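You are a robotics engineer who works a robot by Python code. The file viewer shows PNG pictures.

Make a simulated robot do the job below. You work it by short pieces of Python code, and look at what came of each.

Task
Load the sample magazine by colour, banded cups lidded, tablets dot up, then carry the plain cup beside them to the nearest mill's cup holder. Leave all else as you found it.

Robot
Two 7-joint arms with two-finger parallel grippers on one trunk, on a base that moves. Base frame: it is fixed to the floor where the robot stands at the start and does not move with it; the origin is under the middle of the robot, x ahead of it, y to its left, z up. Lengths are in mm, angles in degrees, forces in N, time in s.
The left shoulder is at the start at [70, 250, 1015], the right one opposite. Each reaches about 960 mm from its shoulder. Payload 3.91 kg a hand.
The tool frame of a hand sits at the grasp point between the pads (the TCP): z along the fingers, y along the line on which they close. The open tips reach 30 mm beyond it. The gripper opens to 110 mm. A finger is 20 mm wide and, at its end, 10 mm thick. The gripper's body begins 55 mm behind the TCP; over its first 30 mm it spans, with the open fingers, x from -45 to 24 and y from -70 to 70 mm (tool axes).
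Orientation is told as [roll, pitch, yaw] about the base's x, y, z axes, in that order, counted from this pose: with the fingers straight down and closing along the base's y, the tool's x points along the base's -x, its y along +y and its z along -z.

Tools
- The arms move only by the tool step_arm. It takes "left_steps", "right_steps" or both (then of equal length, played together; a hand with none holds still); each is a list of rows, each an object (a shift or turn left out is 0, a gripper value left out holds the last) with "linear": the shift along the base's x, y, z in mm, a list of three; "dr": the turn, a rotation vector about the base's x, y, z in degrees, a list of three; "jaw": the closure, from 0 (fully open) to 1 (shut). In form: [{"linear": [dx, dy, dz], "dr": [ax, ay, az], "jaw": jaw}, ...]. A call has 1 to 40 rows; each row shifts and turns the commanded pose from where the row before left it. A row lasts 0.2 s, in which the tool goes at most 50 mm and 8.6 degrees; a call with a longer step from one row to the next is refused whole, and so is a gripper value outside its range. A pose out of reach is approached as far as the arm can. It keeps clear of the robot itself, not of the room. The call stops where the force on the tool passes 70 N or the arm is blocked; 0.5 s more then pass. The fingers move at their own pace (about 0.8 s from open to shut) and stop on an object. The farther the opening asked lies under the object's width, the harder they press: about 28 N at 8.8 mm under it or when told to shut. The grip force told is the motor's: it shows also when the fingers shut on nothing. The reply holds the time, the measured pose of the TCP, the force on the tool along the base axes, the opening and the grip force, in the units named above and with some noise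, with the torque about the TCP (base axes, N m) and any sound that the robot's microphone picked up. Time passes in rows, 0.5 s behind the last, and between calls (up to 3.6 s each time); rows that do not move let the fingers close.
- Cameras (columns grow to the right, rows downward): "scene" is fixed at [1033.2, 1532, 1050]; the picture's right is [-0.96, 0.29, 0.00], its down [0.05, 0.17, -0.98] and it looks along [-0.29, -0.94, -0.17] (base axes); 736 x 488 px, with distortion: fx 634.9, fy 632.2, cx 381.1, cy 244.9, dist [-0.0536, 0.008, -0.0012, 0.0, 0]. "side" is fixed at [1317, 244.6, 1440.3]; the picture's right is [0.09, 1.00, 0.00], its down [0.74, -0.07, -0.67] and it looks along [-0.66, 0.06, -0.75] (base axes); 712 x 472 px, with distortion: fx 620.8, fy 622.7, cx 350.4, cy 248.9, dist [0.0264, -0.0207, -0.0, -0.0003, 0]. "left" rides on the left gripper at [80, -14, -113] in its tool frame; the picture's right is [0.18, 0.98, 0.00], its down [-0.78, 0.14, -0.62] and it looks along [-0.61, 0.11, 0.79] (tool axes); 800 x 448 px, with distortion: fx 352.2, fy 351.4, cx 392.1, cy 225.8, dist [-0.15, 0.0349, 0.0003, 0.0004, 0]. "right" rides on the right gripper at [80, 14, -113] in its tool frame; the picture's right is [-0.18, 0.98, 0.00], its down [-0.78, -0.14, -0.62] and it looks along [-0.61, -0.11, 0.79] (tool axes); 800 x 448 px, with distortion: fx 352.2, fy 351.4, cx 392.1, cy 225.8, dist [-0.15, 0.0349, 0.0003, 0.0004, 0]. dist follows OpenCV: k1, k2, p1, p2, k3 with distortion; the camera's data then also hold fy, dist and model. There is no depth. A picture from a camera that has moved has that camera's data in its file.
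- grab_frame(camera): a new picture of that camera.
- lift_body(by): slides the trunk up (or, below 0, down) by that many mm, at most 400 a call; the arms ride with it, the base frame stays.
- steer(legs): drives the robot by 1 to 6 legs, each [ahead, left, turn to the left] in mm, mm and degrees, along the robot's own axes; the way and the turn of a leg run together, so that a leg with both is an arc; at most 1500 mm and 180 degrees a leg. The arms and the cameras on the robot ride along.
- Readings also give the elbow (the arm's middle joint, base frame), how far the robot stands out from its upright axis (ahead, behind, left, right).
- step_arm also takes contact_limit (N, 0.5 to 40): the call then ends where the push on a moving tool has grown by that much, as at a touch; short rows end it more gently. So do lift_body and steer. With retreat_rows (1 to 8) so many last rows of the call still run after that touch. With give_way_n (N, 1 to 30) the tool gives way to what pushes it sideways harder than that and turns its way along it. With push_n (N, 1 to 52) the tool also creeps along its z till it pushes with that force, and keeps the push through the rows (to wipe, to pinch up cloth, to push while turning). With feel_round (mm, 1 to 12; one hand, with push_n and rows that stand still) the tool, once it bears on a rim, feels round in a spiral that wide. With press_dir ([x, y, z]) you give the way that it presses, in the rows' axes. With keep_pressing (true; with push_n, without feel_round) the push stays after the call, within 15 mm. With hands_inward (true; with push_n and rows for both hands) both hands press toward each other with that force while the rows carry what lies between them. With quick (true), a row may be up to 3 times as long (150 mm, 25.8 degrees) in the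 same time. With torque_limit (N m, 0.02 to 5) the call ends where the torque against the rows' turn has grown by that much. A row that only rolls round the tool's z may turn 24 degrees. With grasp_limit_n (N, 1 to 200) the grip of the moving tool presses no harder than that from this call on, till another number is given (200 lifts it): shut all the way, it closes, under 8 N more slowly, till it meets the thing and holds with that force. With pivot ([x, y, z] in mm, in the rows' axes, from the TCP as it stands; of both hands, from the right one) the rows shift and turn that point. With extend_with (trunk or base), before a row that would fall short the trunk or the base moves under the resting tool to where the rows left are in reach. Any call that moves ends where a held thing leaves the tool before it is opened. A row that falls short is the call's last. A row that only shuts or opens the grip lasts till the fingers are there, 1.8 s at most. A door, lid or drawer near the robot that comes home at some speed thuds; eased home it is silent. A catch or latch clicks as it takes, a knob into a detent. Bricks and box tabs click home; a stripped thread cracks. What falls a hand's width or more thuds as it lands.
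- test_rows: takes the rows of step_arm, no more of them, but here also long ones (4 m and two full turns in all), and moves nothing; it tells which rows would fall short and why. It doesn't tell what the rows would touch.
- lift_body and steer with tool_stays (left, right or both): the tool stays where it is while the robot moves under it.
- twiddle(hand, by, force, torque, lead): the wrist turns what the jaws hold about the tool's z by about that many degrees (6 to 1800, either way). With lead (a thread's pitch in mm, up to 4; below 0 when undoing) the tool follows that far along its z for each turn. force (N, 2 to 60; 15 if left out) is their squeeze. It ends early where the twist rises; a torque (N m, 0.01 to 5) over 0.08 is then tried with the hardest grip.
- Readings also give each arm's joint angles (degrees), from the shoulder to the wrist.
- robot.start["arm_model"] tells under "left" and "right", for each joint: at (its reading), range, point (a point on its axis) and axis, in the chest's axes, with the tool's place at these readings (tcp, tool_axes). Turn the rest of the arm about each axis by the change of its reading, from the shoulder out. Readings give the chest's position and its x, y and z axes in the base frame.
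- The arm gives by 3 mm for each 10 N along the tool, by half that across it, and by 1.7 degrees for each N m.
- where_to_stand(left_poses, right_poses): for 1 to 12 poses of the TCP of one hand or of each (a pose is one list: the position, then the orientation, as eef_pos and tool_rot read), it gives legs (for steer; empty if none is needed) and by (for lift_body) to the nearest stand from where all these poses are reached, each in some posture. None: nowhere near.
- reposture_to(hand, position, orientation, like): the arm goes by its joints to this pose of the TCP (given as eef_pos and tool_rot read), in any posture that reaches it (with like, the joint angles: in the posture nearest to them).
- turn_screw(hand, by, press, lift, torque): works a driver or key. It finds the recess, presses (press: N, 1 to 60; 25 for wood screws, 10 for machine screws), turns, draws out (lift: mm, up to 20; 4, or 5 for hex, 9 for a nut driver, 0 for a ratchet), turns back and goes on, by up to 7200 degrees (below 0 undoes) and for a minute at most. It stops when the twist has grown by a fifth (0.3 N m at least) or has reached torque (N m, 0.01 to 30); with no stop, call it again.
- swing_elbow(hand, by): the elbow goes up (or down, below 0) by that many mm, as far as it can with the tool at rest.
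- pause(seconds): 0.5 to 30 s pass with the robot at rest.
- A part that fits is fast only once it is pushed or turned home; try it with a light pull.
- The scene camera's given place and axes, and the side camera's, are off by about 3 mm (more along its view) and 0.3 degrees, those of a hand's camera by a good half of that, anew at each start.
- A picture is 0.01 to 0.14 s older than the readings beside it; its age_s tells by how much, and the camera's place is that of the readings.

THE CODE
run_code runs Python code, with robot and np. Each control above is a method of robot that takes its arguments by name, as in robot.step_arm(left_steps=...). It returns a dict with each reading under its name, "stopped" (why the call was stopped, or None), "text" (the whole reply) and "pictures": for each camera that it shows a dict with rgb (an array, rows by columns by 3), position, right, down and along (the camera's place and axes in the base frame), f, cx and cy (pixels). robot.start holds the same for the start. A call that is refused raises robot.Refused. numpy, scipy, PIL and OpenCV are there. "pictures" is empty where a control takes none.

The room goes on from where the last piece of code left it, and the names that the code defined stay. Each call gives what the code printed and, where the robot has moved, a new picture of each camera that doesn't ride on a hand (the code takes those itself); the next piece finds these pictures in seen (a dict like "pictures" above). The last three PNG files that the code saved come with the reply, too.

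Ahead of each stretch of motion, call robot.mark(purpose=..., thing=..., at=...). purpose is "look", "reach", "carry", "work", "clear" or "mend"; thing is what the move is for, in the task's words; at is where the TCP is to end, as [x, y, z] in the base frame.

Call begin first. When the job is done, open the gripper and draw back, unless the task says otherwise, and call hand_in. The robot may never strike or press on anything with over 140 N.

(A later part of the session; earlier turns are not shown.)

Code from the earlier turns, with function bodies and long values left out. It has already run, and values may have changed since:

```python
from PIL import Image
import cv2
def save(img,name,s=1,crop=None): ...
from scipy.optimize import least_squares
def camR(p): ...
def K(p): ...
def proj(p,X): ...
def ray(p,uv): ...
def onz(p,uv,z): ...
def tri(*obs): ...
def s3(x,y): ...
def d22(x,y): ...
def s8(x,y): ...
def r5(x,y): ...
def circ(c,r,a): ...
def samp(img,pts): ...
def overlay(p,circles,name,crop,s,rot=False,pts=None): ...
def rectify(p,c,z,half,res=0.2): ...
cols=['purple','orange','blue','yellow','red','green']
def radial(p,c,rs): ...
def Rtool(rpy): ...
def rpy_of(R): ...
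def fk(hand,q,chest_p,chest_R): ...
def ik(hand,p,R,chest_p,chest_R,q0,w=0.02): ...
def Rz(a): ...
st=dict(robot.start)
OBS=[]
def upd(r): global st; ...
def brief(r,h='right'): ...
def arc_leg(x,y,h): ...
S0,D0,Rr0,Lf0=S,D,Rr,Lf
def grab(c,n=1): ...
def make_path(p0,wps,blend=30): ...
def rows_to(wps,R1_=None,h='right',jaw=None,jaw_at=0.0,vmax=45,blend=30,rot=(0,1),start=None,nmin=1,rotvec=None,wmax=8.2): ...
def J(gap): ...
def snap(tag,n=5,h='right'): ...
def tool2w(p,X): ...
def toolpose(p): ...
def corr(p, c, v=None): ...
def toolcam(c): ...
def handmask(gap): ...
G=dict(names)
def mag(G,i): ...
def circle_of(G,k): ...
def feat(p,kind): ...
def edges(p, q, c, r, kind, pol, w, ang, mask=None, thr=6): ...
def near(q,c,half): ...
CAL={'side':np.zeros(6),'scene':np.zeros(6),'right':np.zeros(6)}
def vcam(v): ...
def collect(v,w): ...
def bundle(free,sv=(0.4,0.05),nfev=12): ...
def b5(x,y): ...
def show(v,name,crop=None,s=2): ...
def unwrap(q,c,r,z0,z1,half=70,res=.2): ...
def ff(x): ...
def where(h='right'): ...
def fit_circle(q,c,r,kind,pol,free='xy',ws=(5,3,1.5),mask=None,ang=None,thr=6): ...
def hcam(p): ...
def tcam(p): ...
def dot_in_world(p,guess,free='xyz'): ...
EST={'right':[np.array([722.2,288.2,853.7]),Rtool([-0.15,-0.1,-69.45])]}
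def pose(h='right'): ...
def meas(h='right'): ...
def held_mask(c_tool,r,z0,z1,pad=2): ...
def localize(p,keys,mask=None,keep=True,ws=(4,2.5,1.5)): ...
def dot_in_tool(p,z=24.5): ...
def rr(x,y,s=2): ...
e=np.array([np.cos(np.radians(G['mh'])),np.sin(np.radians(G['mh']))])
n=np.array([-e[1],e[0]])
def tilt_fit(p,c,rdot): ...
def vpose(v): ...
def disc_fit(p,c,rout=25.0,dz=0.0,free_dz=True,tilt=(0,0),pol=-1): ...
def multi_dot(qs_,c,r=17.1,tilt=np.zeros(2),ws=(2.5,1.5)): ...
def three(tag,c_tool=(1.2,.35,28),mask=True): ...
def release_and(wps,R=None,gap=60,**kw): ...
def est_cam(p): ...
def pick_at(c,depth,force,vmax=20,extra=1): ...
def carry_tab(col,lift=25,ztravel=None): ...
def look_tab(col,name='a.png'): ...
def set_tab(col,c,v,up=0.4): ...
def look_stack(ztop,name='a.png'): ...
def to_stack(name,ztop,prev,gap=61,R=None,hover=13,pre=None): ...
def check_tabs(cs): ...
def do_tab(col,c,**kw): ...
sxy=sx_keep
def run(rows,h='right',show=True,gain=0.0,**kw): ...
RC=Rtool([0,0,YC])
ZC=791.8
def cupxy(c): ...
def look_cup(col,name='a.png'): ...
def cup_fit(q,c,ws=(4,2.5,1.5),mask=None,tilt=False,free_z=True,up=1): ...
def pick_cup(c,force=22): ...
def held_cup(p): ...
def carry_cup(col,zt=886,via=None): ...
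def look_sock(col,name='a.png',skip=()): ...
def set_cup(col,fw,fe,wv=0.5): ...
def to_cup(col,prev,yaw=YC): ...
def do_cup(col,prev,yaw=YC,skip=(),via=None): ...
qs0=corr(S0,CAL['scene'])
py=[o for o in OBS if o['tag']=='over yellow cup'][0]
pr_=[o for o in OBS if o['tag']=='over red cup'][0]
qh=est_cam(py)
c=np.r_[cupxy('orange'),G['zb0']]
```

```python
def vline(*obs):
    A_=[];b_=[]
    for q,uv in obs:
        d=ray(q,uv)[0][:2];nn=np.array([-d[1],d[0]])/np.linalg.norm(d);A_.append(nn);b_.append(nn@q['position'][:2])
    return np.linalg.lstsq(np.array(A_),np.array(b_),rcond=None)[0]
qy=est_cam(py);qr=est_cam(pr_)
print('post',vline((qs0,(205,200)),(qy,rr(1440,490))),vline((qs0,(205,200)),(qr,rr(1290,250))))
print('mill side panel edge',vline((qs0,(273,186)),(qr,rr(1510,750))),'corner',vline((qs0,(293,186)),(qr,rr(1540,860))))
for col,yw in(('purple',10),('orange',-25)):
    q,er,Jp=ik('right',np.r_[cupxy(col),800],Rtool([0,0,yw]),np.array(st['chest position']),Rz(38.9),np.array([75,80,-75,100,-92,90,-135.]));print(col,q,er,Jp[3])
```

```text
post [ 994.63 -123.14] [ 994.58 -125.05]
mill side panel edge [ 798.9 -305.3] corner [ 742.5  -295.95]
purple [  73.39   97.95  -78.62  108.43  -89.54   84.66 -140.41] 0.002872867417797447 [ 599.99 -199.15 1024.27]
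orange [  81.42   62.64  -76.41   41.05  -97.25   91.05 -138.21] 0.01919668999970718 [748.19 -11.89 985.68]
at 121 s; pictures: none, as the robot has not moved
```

```python
def look_cup(col,name='a.png'):
    p=snap('over '+col+' cup');qh=est_cam(p);m=handmask(p['gap'])
    c0=fit_circle(qh,np.r_[cupxy(col),ZC],G['rci'],'L',1,'xy',ws=(10,5,2),mask=m,thr=10)[0]
    x=cup_fit(qh,c0,mask=m,free_z=False,ws=(2.5,1.5));x2=cup_fit(qh,x[0][:3],mask=m);print('cup',x,x2,'map',cupxy(col))
    assert x2[2]<0.3 and x2[1][0]>40
    c=x2[0][:3];overlay(qh,[(c,G['rci']),(c+[0,0,G['zb0']-G['zc']],G['rb0']),(c+[0,0,-72.3],24.3)],name,(200,20,600,330),2,True);return c
fw,fe,v=do_cup('orange','blue cup',yaw=-25,skip=(2,3,4,5))
```

```text
t 127.0 stop None | right [1109.5, 79.8, 835.5] [-0.1, 0.0, -25.1] F [0.5, 0.2, 0.6] gap 72.3 0.1 elbow [750.3, -9.3, 992.8] q [83.1, 62.7, -71.1, 42.2, -101.7, 96.0, -137.8]
   > right joints allow a turn about the tool's z of: [310.0, -30.0]
   est [1108.11   75.9   835.  ] [ -0.01  -0.01 -25.01] innov [0.95 3.32 0.33] [-0.13 -0.04 -0.07]
cup (array([1107.69,   74.53,  791.8 ,   -0.  ,    0.  ]), [62, 25, 25], 0.12) (array([1107.59,   74.6 ,  792.1 ,   -0.  ,    0.  ]), [63, 25, 25], 0.09) map [1108.11   75.9 ]
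t 128.8 stop None | right [1108.0, 76.5, 797.9] [-0.2, 0.1, -25.2] F [0.1, -0.5, 0.1] gap 51.8 20.7 elbow [746.1, -9.9, 976.7] q [79.1, 62.6, -71.1, 41.6, -100.3, 92.4, -138.1]
   > right joints allow a turn about the tool's z of: [310.0, -30.0]
   est [1107.48   74.36  796.8 ] [ -0.06   0.   -25.03] innov [0.44 2.07 0.59] [-0.21  0.22 -0.14]
t 134.0 stop None | right [687.4, 411.8, 838.0] [0.2, 0.1, 20.6] F [0.5, 0.1, -0.9] gap 51.4 20.9 elbow [766.5, 52.9, 964.3] q [79.4, 52.8, -74.0, 120.9, -91.7, 99.5, -94.6]
   > right joints allow a turn about the tool's z of: [260.0, -70.0]
   est [685.09 414.06 838.2 ] [ 0.02  0.01 20.55] innov [ 1.93 -1.96 -0.33] [0.09 0.07 0.02]
in tool (array([ 0.24,  0.29,  4.72, -0.41,  0.14]), [56, 25, 25], 0.08)
   loc [686.02 412.16 837.49] [ 0.03  0.02 20.54] n 225 res 0.18 v [-0.52 -0.26 -0.18 -0.    0.05  0.01] vs est [ 0.93 -1.91 -0.71]
foot in tool [ 0.41  0.81 77.01] | seen: along -0.24 cross -1.26 z 760.47 | commanded: along -0.42 cross 0.83 z 761.19
t 136.2 stop None | right [683.1, 414.9, 807.2] [0.1, 0.1, 20.6] F [-1.0, 0.3, -2.2] gap 51.4 20.7 elbow [764.7, 55.4, 956.7] q [78.1, 52.8, -76.8, 121.0, -94.4, 96.5, -94.6]
   > right joints allow a turn about the tool's z of: [270.0, -70.0]
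   est [685.33 414.38 807.97] [ 0.02  0.01 20.55] innov [-1.16  0.35 -0.06] [0.02 0.04 0.  ]
in tool (array([ 0.25,  0.28,  4.69, -0.35,  0.13]), [48, 25, 25], 0.06)
   loc [684.4  413.49 808.33] [-0.    0.01 20.54] n 188 res 0.18 v [-0.77 -1.08 -0.26 -0.02  0.03  0.03] vs est [-0.93 -0.89  0.36]
foot in tool [ 0.41  0.72 76.98] | seen: along -1.27 cross 0.42 z 731.34 | commanded: along -0.09 cross 0.96 z 730.99
at 136 s; pictures: scene, side, b.png, c.png, a.png
```

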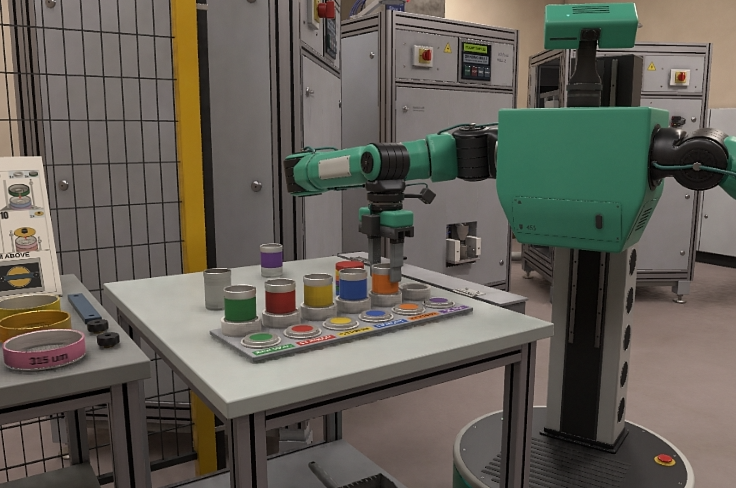

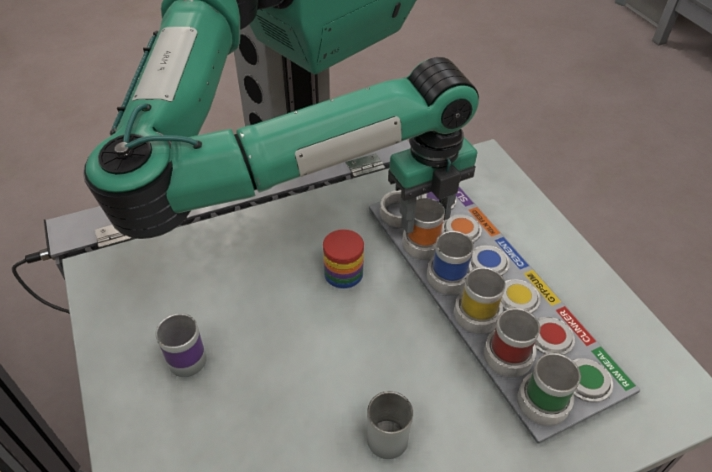

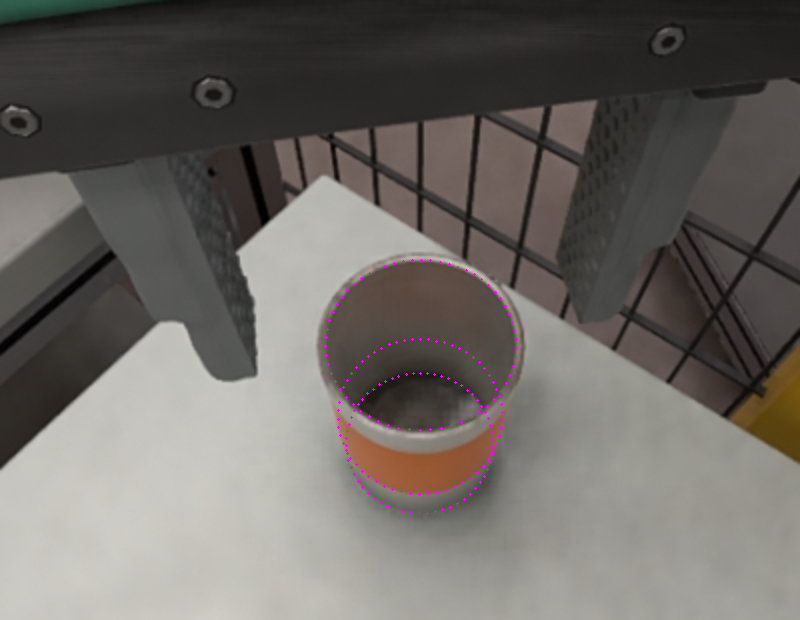

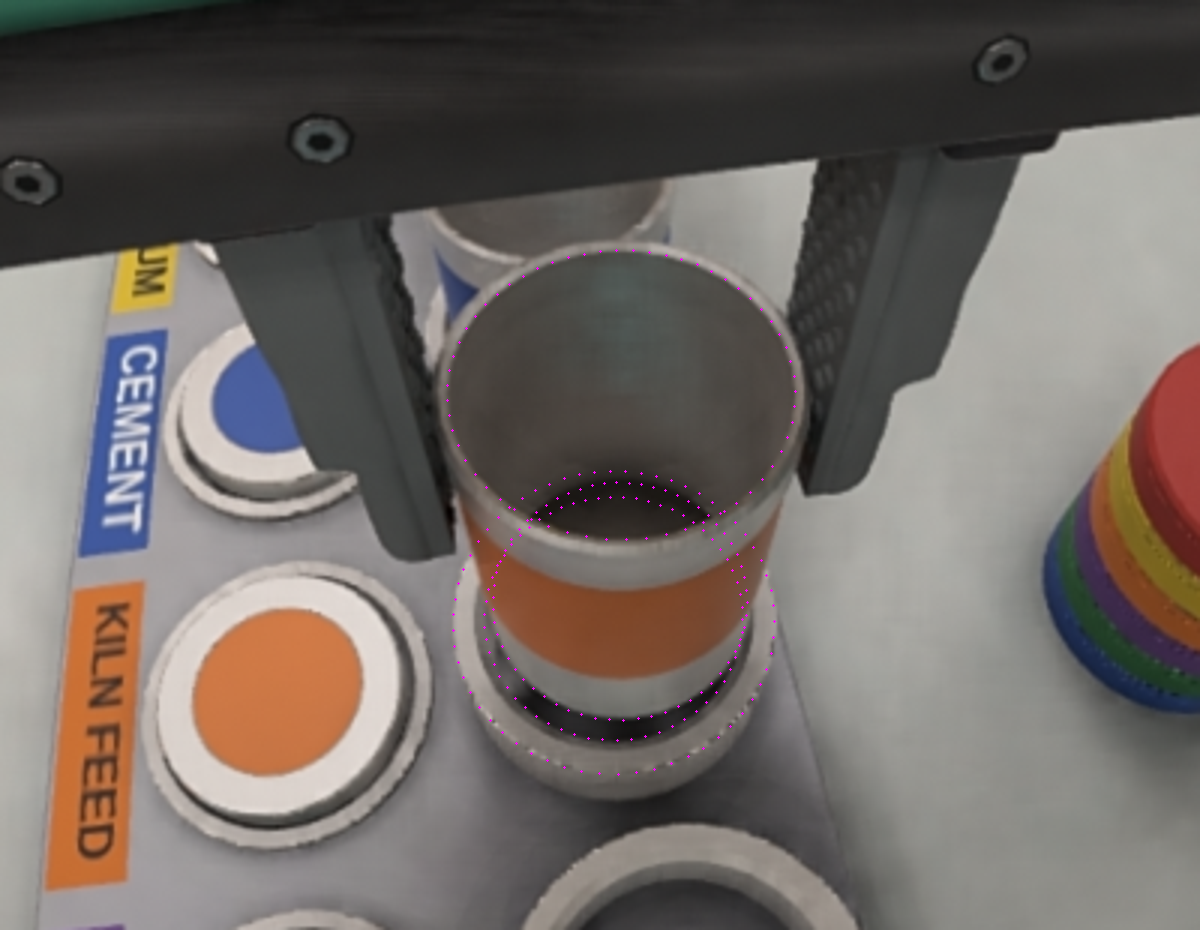

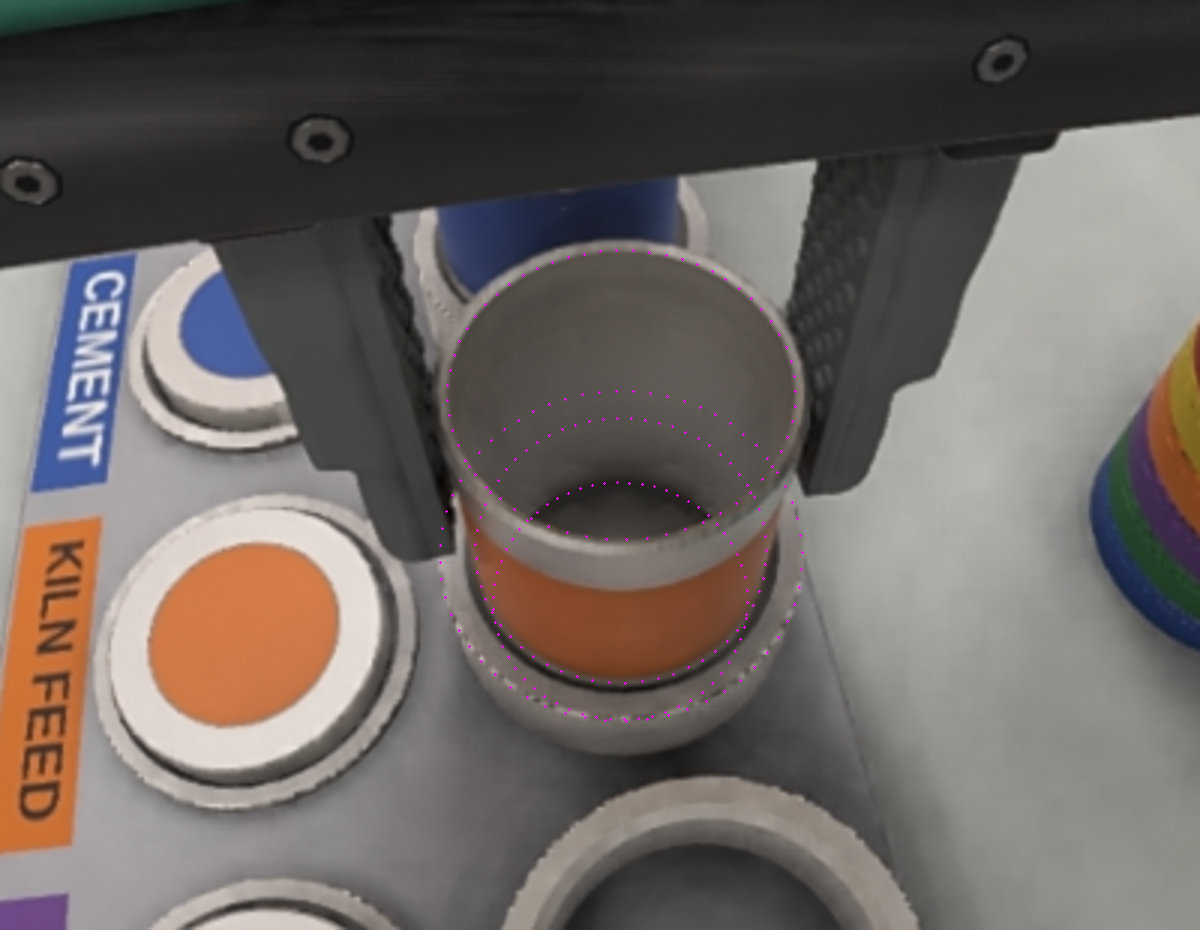

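```python
EST['right'][0]+=np.array([-0.4,-0.1,0.2])
fw,fe,v=do_cup('purple','orange cup',yaw=10,skip=(1,2,3,4,5))
```

```text
t 140.3 stop None | right [855.0, 70.8, 835.2] [-0.1, 0.2, 9.8] F [0.2, 0.4, -0.2] gap 72.5 0.0 elbow [597.9, -198.5, 1026.3] q [71.6, 98.2, -71.4, 108.5, -87.4, 89.6, -140.4]
   > right joints allow a turn about the tool's z of: [310.0, -30.0]
   est [854.01  68.32 835.  ] [-0.02  0.02  9.97] innov [1.57 2.41 0.53] [-0.16  0.14 -0.2 ]
cup (array([853.99,  67.44, 791.8 ,  -0.  ,  -0.  ]), [68, 25, 22], 0.18) (array([853.89,  67.44, 792.01,  -0.  ,  -0.  ]), [69, 25, 22], 0.19) map [854.01  68.32]
t 142.6 stop None | right [853.9, 67.7, 798.0] [0.1, 0.2, 9.9] F [-0.4, 0.8, 1.0] gap 50.9 22.0 elbow [597.3, -199.5, 1027.7] q [68.5, 98.4, -74.5, 108.5, -88.8, 83.5, -140.7]
   > right joints allow a turn about the tool's z of: [310.0, -30.0]
   est [853.93  67.18 796.8 ] [-0.01  0.05  9.96] innov [-0.89  1.    0.97] [ 0.06  0.18 -0.08]
t 147.1 stop None | right [616.3, 387.8, 838.2] [0.2, -0.2, 20.8] F [-0.7, 0.5, -1.8] gap 50.9 22.5 elbow [764.9, 53.2, 966.7] q [77.8, 52.8, -73.6, 132.6, -91.3, 99.7, -83.2]
   > right joints allow a turn about the tool's z of: [250.0, -80.0]
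   est [615.86 388.08 838.2 ] [ 0.01 -0.02 20.57] innov [-0.4  -0.47  0.1 ] [ 0.14 -0.1   0.16]
in tool (array([-1.  ,  0.27,  5.14, -0.05, -0.08]), [50, 25, 24], 0.13)
   loc [615.75 387.23 838.8 ] [-0.09 -0.13 20.78] n 145 res 0.19 v [ 1.03 -0.31  0.3  -0.05 -0.07  0.16] vs est [-0.11 -0.85  0.6 ]
foot in tool [-1.1   0.32 77.44] | seen: along 0.87 cross -0.54 z 761.36 | commanded: along 1.13 cross 0.34 z 760.76
t 149.1 stop None | right [614.0, 388.0, 808.5] [0.2, -0.1, 20.8] F [-0.5, -0.7, -2.8] gap 50.9 22.2 elbow [763.2, 50.8, 953.1] q [74.6, 52.8, -75.6, 132.7, -95.8, 97.6, -83.6]
   > right joints allow a turn about the tool's z of: [250.0, -80.0]
   est [614.89 387.82 807.74] [ 0.03 -0.04 20.6 ] innov [-0.58  0.34  1.06] [ 0.16 -0.06  0.17]
in tool (array([-0.9 ,  0.25,  5.15, -0.25, -0.52]), [48, 25, 23], 0.16)
   loc [614.08 387.79 808.74] [ 0.04 -0.09 20.7 ] n 91 res 0.19 v [-0.41 -0.45 -0.28 -0.06  0.05  0.02] vs est [-0.81 -0.03  1.  ]
foot in tool [-1.56  0.56 77.45] | seen: along -0.08 cross 0.98 z 731.30 | commanded: along 0.61 cross 0.70 z 730.30
at 149 s; pictures: scene, side, b.png, c.png, a.png
```

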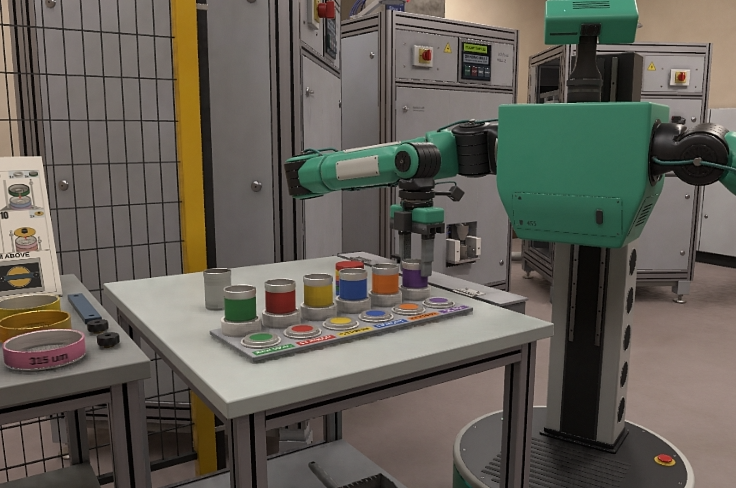

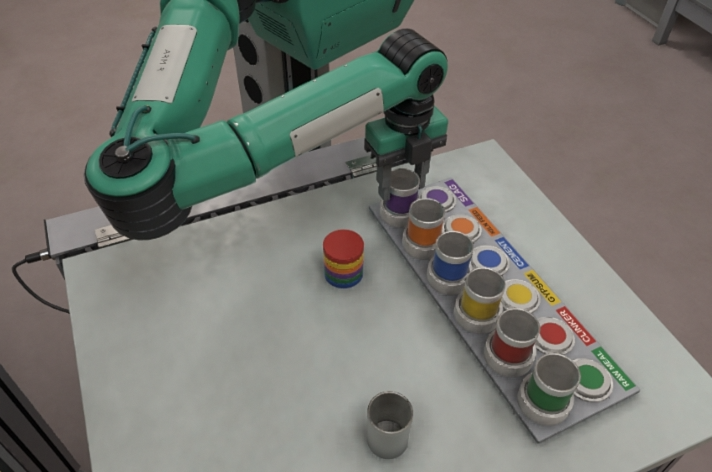

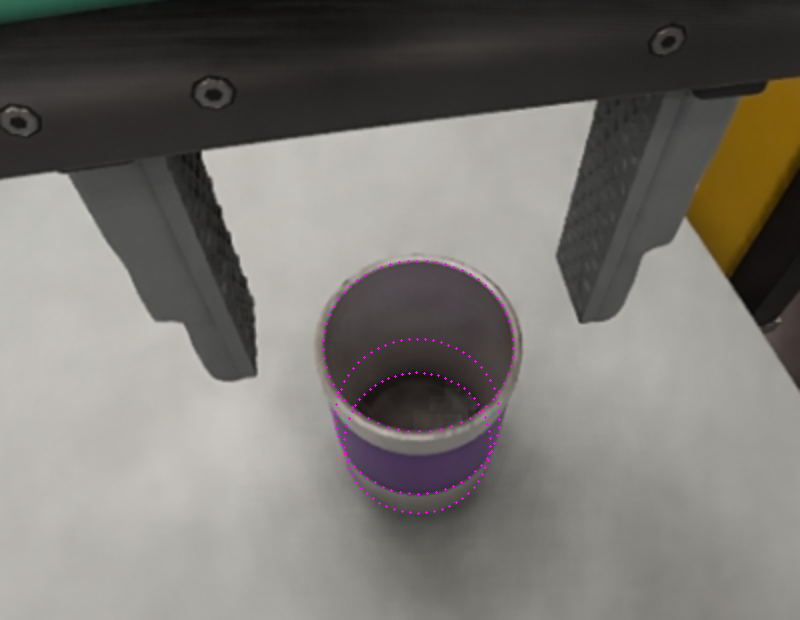

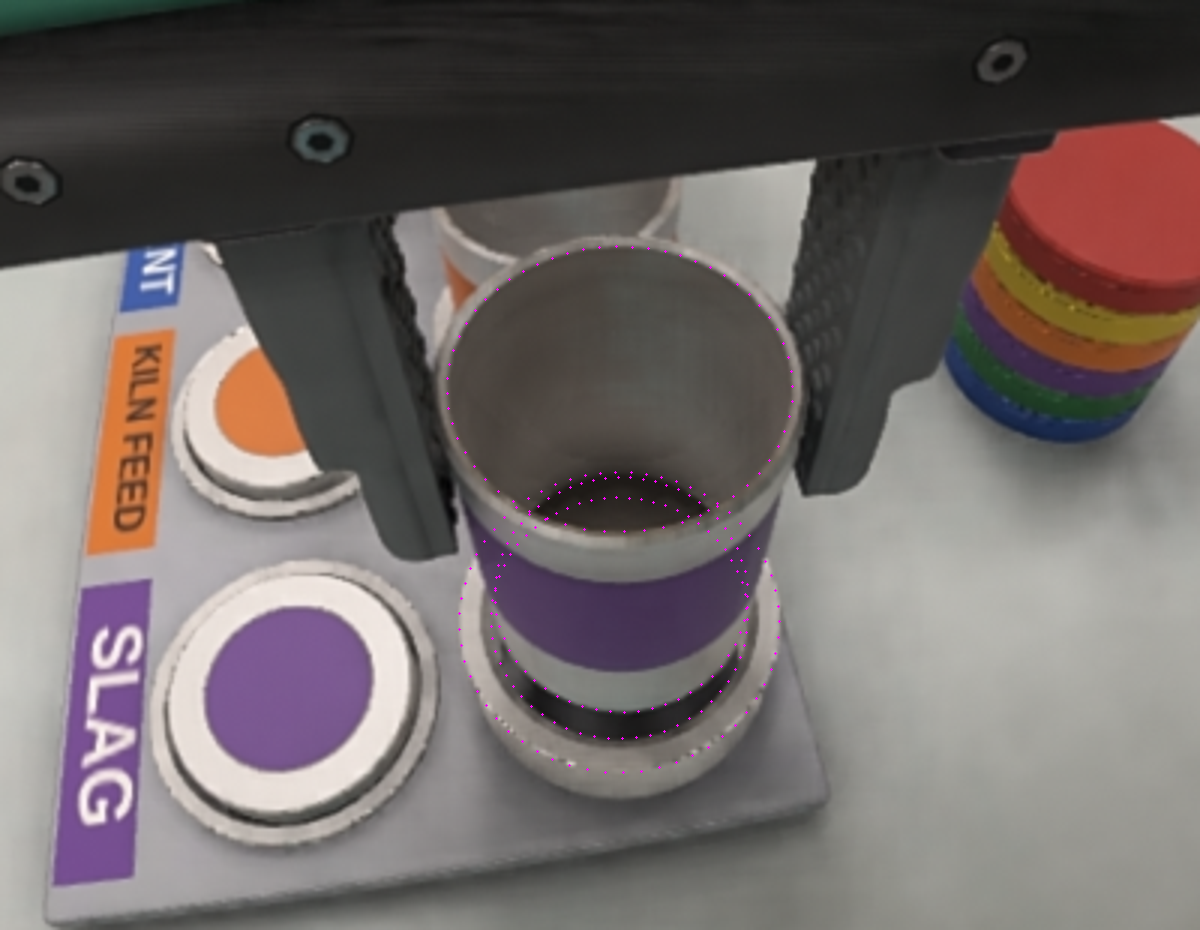

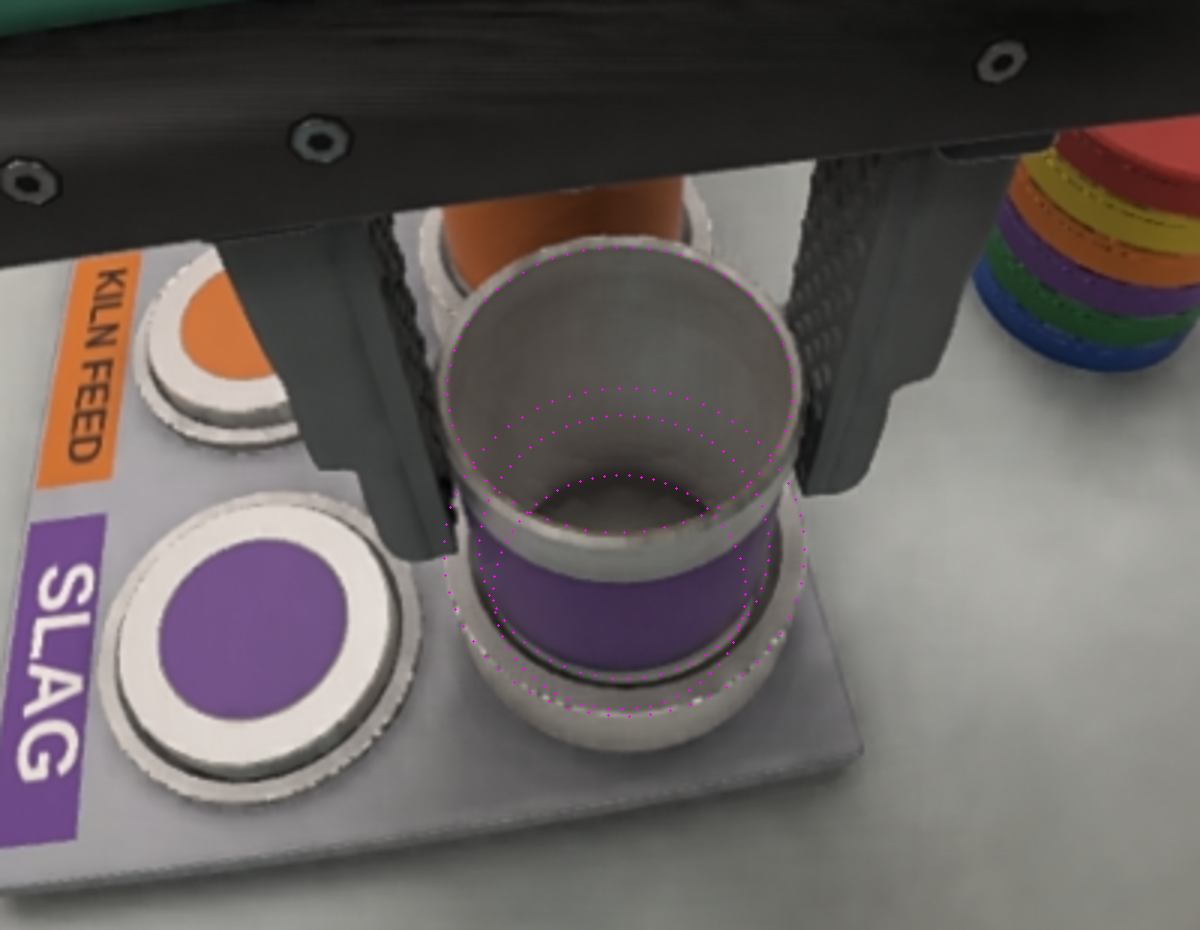

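```python
EST['right'][0]+=np.array([-0.4,0,0.4])
def to_lid(col,k,prev,rel=64):
    ztop=719.5+10.97*k;p0,_=pose()
    robot.mark(purpose='clear',thing=prev,at=(p0+[0,0,30]).tolist())
    run([{'jaw':J(rel)}],show=False)
    robot.mark(purpose='reach',thing=col+' lid',at=[*sxy,ztop+22])
    rows=rows_to([np.r_[p0[:2],862],np.r_[sxy,858],np.r_[sxy,ztop+30+12]],RC,jaw=J(72) if rel<68 else None,jaw_at=0.25,blend=[14,22],vmax=36)
    t=robot.test_rows(right_steps=rows)['text'];assert 'every row' in t,t
    r=run(rows);assert not r['stopped'];return ztop
sxy=np.array([722.1,288.0])
ztop=to_lid('red',6,'purple cup')
p=snap('over red lid');qh=est_cam(p)
overlay(qh,[(np.r_[sxy,ztop],28.5),(np.r_[sxy,ztop-11],28.5),(np.r_[sxy,719.5],28.5)],'a.png',(310,40,490,230),6,True)
qs=corr(grab('scene',10),CAL['scene']);qd=corr(grab('side',10),CAL['side'])
RIM={}
for i,c_ in enumerate(cols):
    s_=mag(G,i)[0];x=fit_circle(qd,np.r_[s_,803.2],G['rci'],'L',1,'xy',ws=(2,1.5),thr=10);RIM[c_]=x[0];print(c_,'along %.2f cross %.2f'%((x[0][:2]-s_)@e,(x[0][:2]-s_)@n),x[2:])
```

```text
t 151.9 stop None | right [721.2, 288.0, 828.2] [-0.1, 0.0, 20.7] F [0.7, -0.1, 0.4] gap 72.1 0.1 elbow [708.1, -81.1, 982.3] q [72.3, 73.7, -69.6, 127.6, -92.0, 95.6, -109.0]
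   > right joints allow a turn about the tool's z of: [280.0, -60.0]
   est [722.1  288.   827.32] [-0.01 -0.   20.58] innov [-0.38 -0.1   0.91] [-0.06 -0.04  0.17]
purple along 0.50 cross 1.06 (65, 0.19226864691061998)
orange along -0.17 cross 0.26 (71, 0.1948250086911788)
blue along 0.01 cross 0.19 (72, 0.10513829334478095)
yellow along 0.61 cross 0.38 (72, 0.10071934738030353)
red along 0.48 cross -0.77 (71, 0.09480361667853748)
green along 0.43 cross 0.38 (72, 0.09627517076807669)
at 152 s; pictures: scene, side, a.png
```

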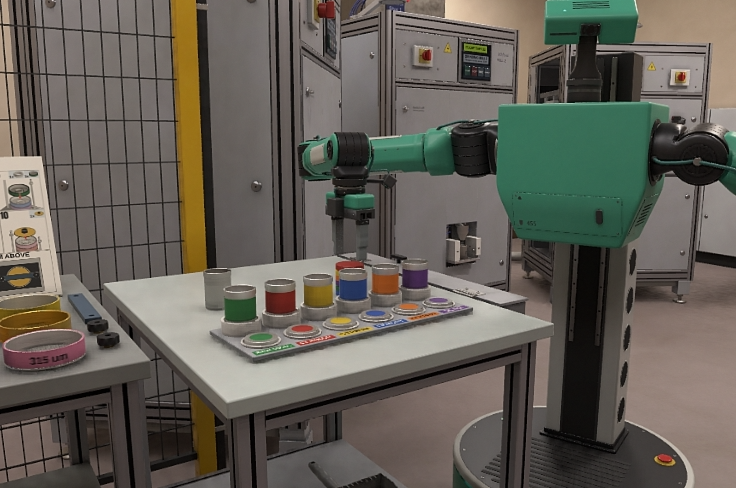

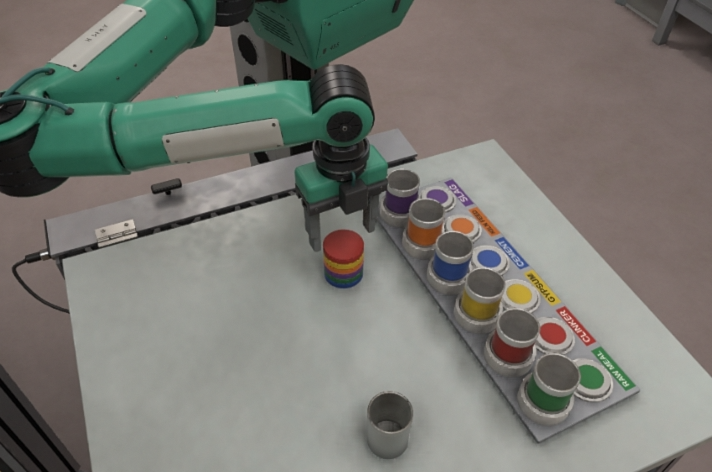

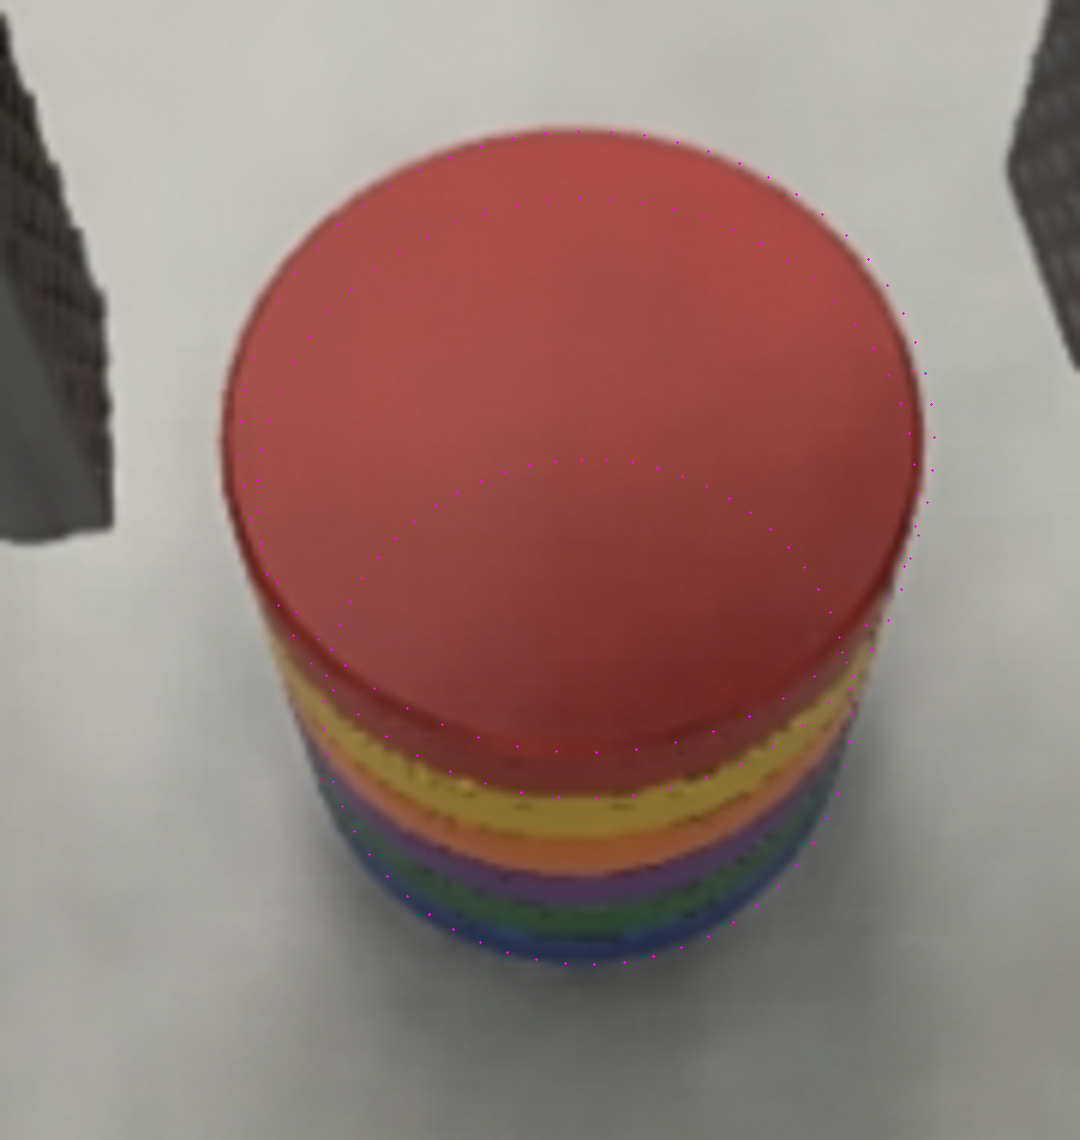

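```python
def edges_rgb(q,X,Xo,Xt,w,mask=None,thr=8):
    uv=proj(q,X);tg=proj(q,Xt)-uv;tg/=np.linalg.norm(tg,axis=1)[:,None];nn=np.c_[tg[:,1],-tg[:,0]];nn*=np.sign((nn*(proj(q,Xo)-uv)).sum(1))[:,None]
    H,W=q['rgb'].shape[:2];ok=(uv[:,0]>w+2)&(uv[:,0]<W-w-3)&(uv[:,1]>w+2)&(uv[:,1]<H-w-3)
    if mask is not None: ok[ok]&=~mask[uv[ok,1].astype(int),uv[ok,0].astype(int)]
    t=np.arange(-w-.5,w+.51,.1);pts=uv[:,None]+nn[:,None]*t[None,:,None];pr=samp(np.asarray(q['rgb'],float),pts)
    g=np.linalg.norm(pr[:,10:]-pr[:,:-10],axis=2);tt=t[5:-5];i=g.argmax(1);ok&=(i>0)&(i<g.shape[1]-1)&(g.max(1)>thr)
    return ok,uv+nn*tt[i][:,None],nn
RL=28.7
def lid_fit(q,c,up=1,free='xyz',ws=(3,2,1.5),mask=None,r=None,halfs=(85,65),h=10.8):
    x=np.r_[c,r or RL];idx=['xyzr'.index(k) for k in free]
    d=q['position']-x[:3];a0=np.degrees(np.arctan2(d[1],d[0]))
    af=a0+180+np.arange(-halfs[0],halfs[0]+1,3.);an=a0+np.arange(-halfs[1],halfs[1]+1,3.)
    def pts(x,dr=0,da=0): return np.r_[circ(x[:3]-[0,0,up*0.3],x[3]+dr,af+da),circ(x[:3]-[0,0,up*h],x[3]+dr,an+da)]
    for w in ws:
        ok,uv,nn=edges_rgb(q,pts(x),pts(x,.5),pts(x,0,.5),w,mask)
        def f(y):
            z=x.copy();z[idx]=y;return ((proj(q,pts(z))-uv)*nn).sum(1)[ok]
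        s=least_squares(f,x[idx],loss='cauchy',f_scale=.4);x[idx]=s.x
    return x,int(ok[:len(af)].sum()),int(ok[len(af):].sum()),round(float(np.median(np.abs(s.fun))),2)
print(lid_fit(qh,np.r_[sxy,ztop],free='xyr',ws=(4,2,1.5)),lid_fit(qh,np.r_[sxy,ztop],free='xyz',ws=(4,2,1.5)))
qm=corr(p,CAL['right'],np.r_[(p['tcp']+[-.2,0,.9])-toolpose(p)[0],0,0,0])
print(lid_fit(qm,np.r_[sxy,ztop],free='xyr',ws=(4,2,1.5)))
print('side',lid_fit(qd,np.r_[sxy,ztop],free='xyr',ws=(2,1.5)))
```

```text
(array([722.11, 289.24, 785.32,  28.89]), 57, 44, 0.19) (array([721.62, 289.15, 786.29,  28.7 ]), 57, 44, 0.19)
(array([722.35, 289.33, 785.32,  29.06]), 57, 44, 0.2)
side (array([722.45, 288.35, 785.32,  28.82]), 57, 44, 0.11)
at 152 s; pictures: none, as the robot has not moved
```

```python
RL=28.95
def pick_lid(c,depth=7.6,force=20):
    p0,R=pose(); tgt=np.array(c)-R@np.array([0.0,0.27,30-depth])
    rows=rows_to([np.r_[tgt[:2],p0[2]-8],tgt],None,vmax=10,blend=4,nmin=2)
    rows+=[{'jaw':1.0},{}]
    r=run(rows,grasp_limit_n=force); assert 54<r['right_finger_gap']<60 and not r['stopped']
def held_lid(p): return lid_fit(tcam(p),[0,0.27,22.4],up=-1,ws=(4,2,1.5),mask=handmask(p['gap']+3.5))
ZR=803.2
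def carry_lid(col,hov=9):
    s_=RIM[col][:2];p0,_=pose();zh=ZR+hov+11+22.4
    robot.mark(purpose='carry',thing=col+' lid',at=[*s_,ZR+3+22.4])
    zt=872
    rows=[{'linear':[0,0,2]},{'linear':[0,0,6]}]+rows_to([np.r_[p0[:2],zt],np.r_[s_,zt],np.r_[s_,zh]],RC,blend=[22,16],vmax=32,start=(p0+[0,0,8],pose()[1]))
    t=robot.test_rows(right_steps=rows)['text'];assert 'every row' in t,t
    r=run(rows);assert not r['stopped']
c=lid_fit(qh,np.r_[sxy,ztop],free='xyz',ws=(4,2,1.5))[0][:3];print(c)
pick_lid(c)
p=snap('grip lid');print('in tool',held_lid(p))
carry_lid('red')
p=snap('lid over red');x=held_lid(p);print('in tool',x);x=x[0]
overlay(tcam(p),[(x[:3],RL),(x[:3]+[0,0,11],RL)],'a.png',(200,0,600,300),3.5,True)
Sx=grab('scene',8);save(Sx['rgb'],'b.png',10,(230,240,340,340))
```

```text
[722.27 289.28 784.98]
t 153.8 stop None | right [722.4, 289.2, 806.5] [-0.2, 0.0, 20.7] F [-0.4, -0.1, -0.3] gap 57.7 17.9 elbow [710.6, -81.0, 980.7] q [69.9, 73.4, -71.3, 127.2, -94.8, 93.0, -109.2]
   > right joints allow a turn about the tool's z of: [280.0, -60.0]
   est [722.36 289.03 807.38] [-0.04  0.   20.58] innov [ 0.38  0.14 -0.32] [-0.2  -0.03  0.06]
in tool (array([ 0.57,  0.39, 20.28, 28.95]), 49, 42, 0.2)
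t 157.1 stop None | right [894.2, 490.8, 845.8] [-0.2, 0.1, 20.7] F [-0.5, 0.9, 0.2] gap 57.3 16.7 elbow [772.0, 143.3, 973.6] q [80.6, 39.7, -71.8, 76.9, -100.0, 100.2, -126.8]
   > right joints allow a turn about the tool's z of: [300.0, -40.0]
   est [893.5  491.48 845.6 ] [-0.04  0.02 20.58] innov [ 1.95 -0.57  0.29] [-0.28  0.02  0.18]
in tool (array([ 0.08,  0.39, 20.75, 28.95]), 45, 44, 0.2)
at 157 s; pictures: scene, side, a.png, b.png
```

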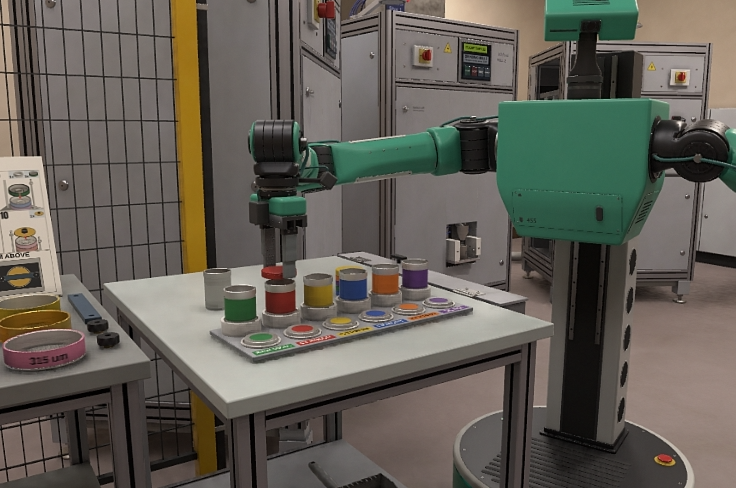

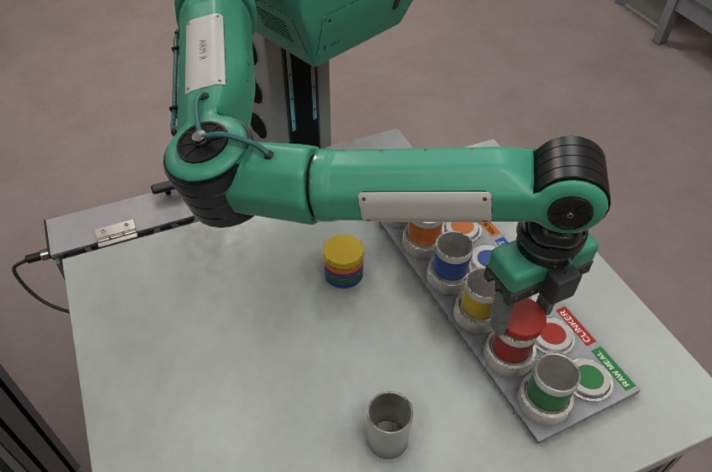

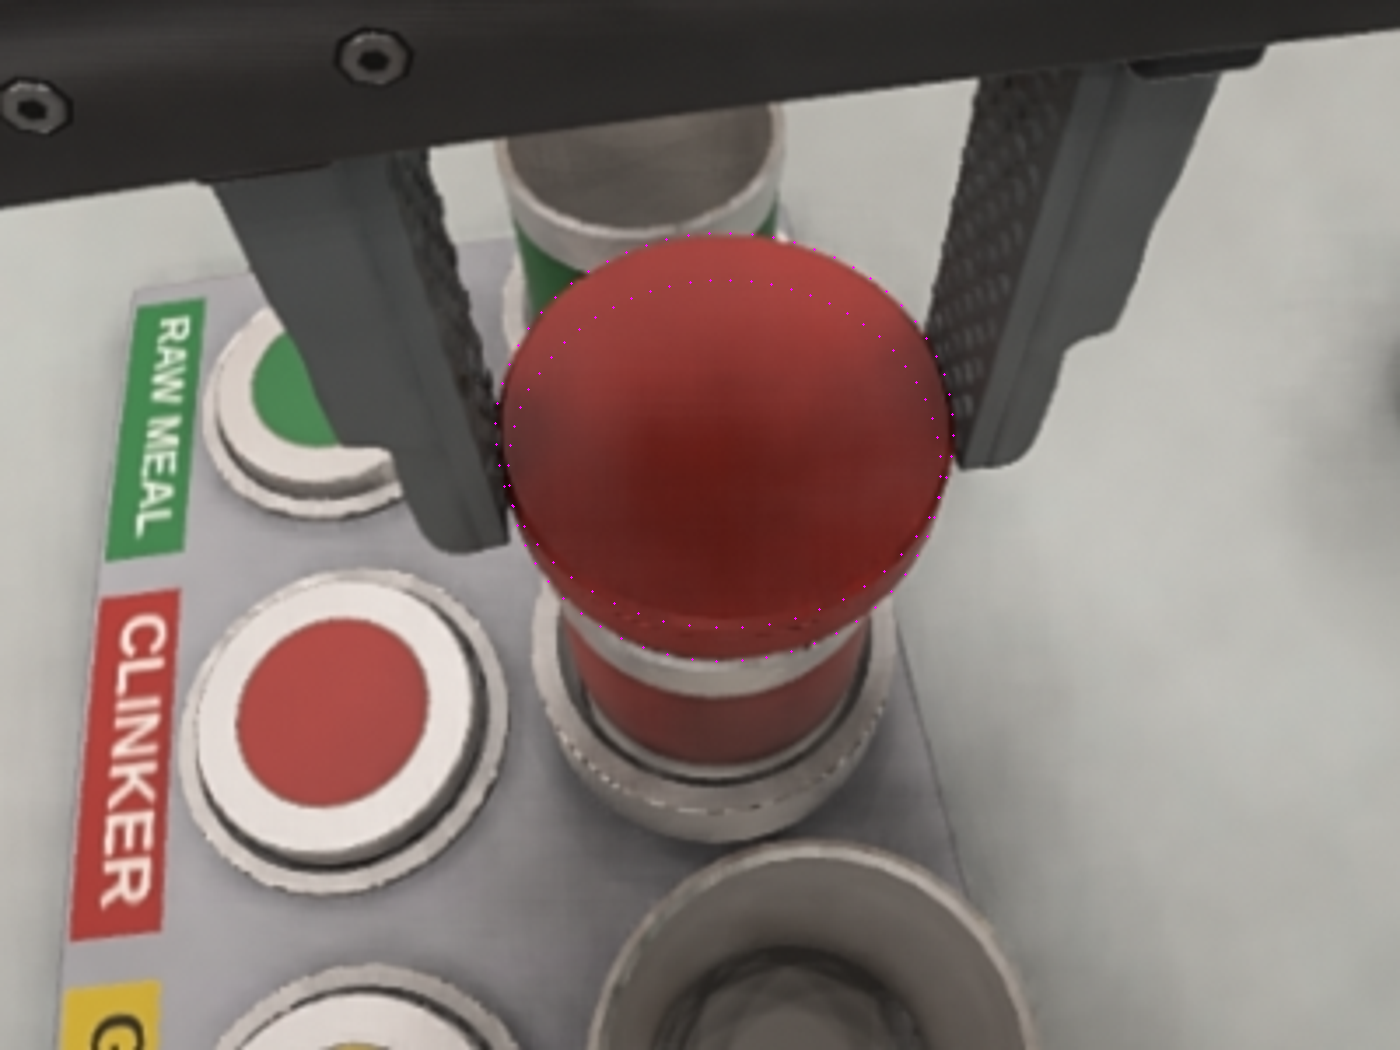

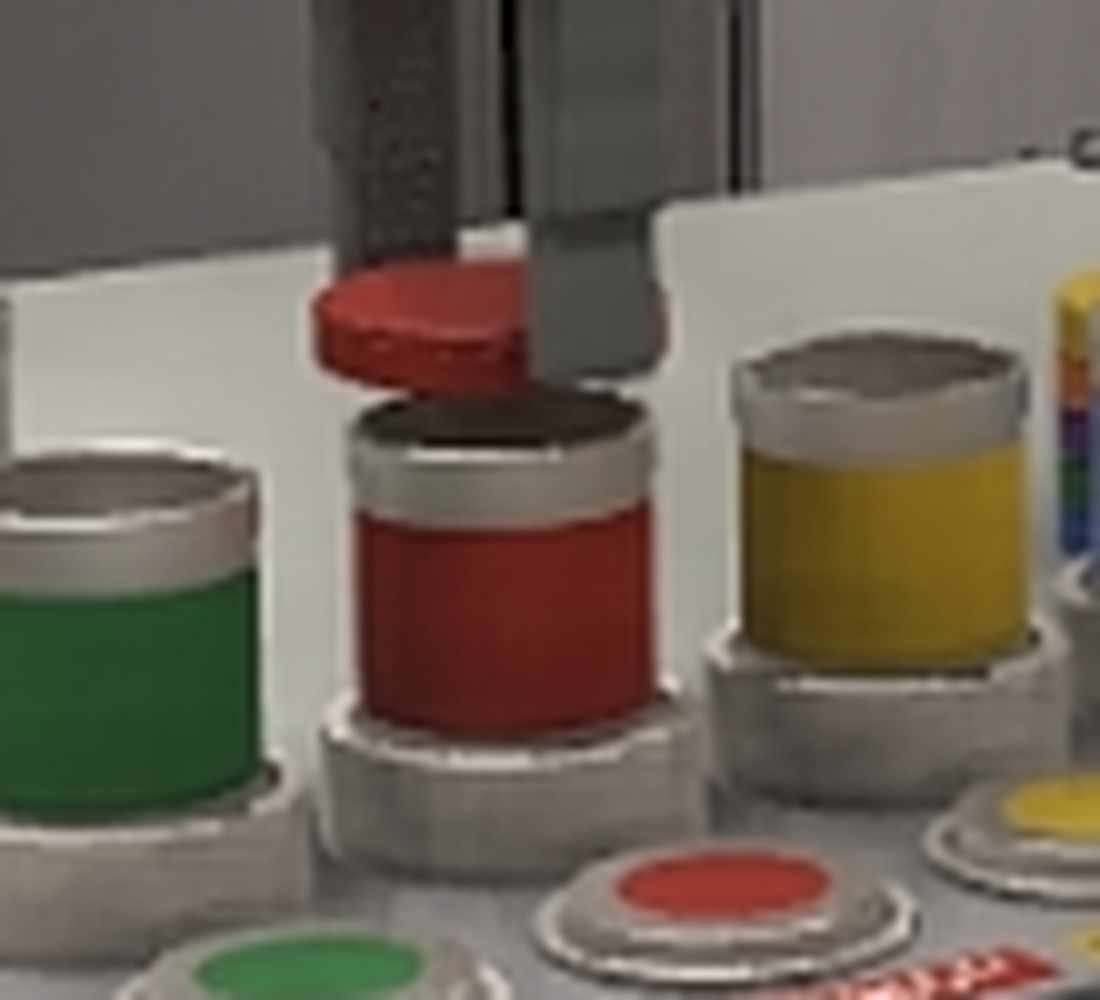

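```python
def lid_multi(qs_,c,masks,ws=(2.5,1.5),r=None):
    x=np.r_[c,[r or RL]*len(qs_)];A_=[]
    for q in qs_:
        d=q['position']-x[:3];a0=np.degrees(np.arctan2(d[1],d[0]));A_.append((a0+180+np.arange(-90,91,3.),a0+np.arange(-90,91,3.)))
    def pts(x,i,dr=0,da=0): return np.r_[circ(x[:3]-[0,0,0.3],x[3+i]+dr,A_[i][0]+da),circ(x[:3]-[0,0,10.8],x[3+i]+dr,A_[i][1]+da)]
    for w in ws:
        E=[edges_rgb(q,pts(x,i),pts(x,i,.5),pts(x,i,0,.5),w if i==0 else min(w,1.5),masks[i]) for i,q in enumerate(qs_)]
        def f(x): return np.r_[np.concatenate([((proj(q,pts(x,i))-E[i][1])*E[i][2]).sum(1)[E[i][0]] for i,q in enumerate(qs_)]),(x[3:]-RL)*2]
        s=least_squares(f,x,loss='cauchy',f_scale=.3);x=s.x
    return x,[int(E_[0].sum()) for E_ in E],round(float(np.median(np.abs(s.fun))),2)
def finger_mask(q,tp,tR,gap):
    m=np.zeros(q['rgb'].shape[:2],np.uint8)
    for sy in(-1,1):
        X=np.array([[sx*12,sy*(gap/2+t),z] for sx in(-1,1) for t,z in((-1,32),(13,32),(20,12),(22,-55),(-1,-55))]);W=tp+X@tR.T
        if np.linalg.norm(W.mean(0)-q['position'])<np.linalg.norm(tp-q['position'])+12: cv2.fillConvexPoly(m,cv2.convexHull(np.int32(np.round(proj(q,W)))),1)
    X=np.array([[x_,y_,z] for x_ in(-47,26) for y_ in(-72,72) for z in(-53,-120)]);cv2.fillConvexPoly(m,cv2.convexHull(np.int32(np.round(proj(q,tp+X@tR.T)))),1)
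    return m>0
_circle_of=circle_of
def circle_of(G,k):
    if k[0]=='ci' and isinstance(k[1],int): return np.array(RIM[cols[k[1]]]),G['rci']
    return _circle_of(G,k)
LIDDED=[]
def occl_mask(p):
    # everything that the cups hide, except their own outline
    return None
def look_lid(col,name='a.png'):
    i=cols.index(col);p=snap('lid '+col);x=held_lid(p)[0]
    keys=[('ro',j) for j in range(6)]+[('so',j) for j in range(6)]+[('ci',j) for j in range(6) if j!=i and cols[j] not in LIDDED]
    v=localize(p,keys,held_mask(x[:3],RL,x[2],x[2]+11,1.5),ws=(3,2,1.5));qh=vcam(v)
    qs=corr(grab('scene',8),CAL['scene']);qd=corr(grab('side',8),CAL['side'])
    c0=v['tp']+v['tR']@x[:3];ms=[handmask(p['gap']+3.5),finger_mask(qs,v['tp'],v['tR'],p['gap']),finger_mask(qd,v['tp'],v['tR'],p['gap'])]
    s_=RIM[col][:2];rel=lambda a:'along %.2f cross %.2f z %.2f'%((a[:2]-s_)@e,(a[:2]-s_)@n,a[2])
    y=lid_multi([qh,qs,qd],c0,ms);ct=(y[0][:3]-v['tp'])@v['tR'];p0,R=pose();ce=p0+R@ct
    print('hand only',x[:3],rel(c0),'\n3 cams',y,ct,rel(y[0]),'\ncommanded',rel(ce))
    b=cup_fit(qh,np.r_[s_,ZR],mask=handmask(p['gap'])|held_mask(x[:3],RL,x[2],x[2]+11,1),free_z=False,ws=(2,1.5)) if False else None
    C=[(y[0][:3],RL),(y[0][:3]-[0,0,11],RL),(np.r_[s_,ZR],25.8),(np.r_[s_,ZR-12.7],24.9)]
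    u=proj(qs,np.r_[s_,ZR])[0].astype(int);overlay(qs,C,'t1.png',(u[0]-30,u[1]-25,u[0]+30,u[1]+25),12)
    u=proj(qd,np.r_[s_,ZR])[0].astype(int);overlay(qd,C,'t2.png',(u[0]-35,u[1]-30,u[0]+35,u[1]+30),10)
    overlay(qh,C,'t3.png',(310,70,490,250),600/180,True)
    ims=[np.array(Image.open(f'{t}.png'))[:600] for t in('t1','t2','t3')]
    import os
    for t in('t1','t2','t3'): os.remove(t+'.png')
    Image.fromarray(np.hstack(ims)).save(name)
    return y[0][:3],ce,v
cv_,ce,v=look_lid('red')
```

```text
loc [894.32 490.42 846.75] [-0.38  0.23 20.8 ] n 206 res 0.20 v [-2.24 -0.46  0.87 -0.1   0.06  0.05] vs est [ 0.82 -1.06  1.15]
hand only [ 0.08  0.38 20.75] along 0.23 cross -1.04 z 825.99 
3 cams (array([894.67, 490.6 , 824.92,  29.17,  28.56,  28.98]), [95, 63, 43], 0.18) [-0.47  0.19 21.83] along 0.78 cross -1.24 z 824.92 
commanded along 0.46 cross 0.17 z 823.77
at 157 s; pictures: none, as the robot has not moved
```

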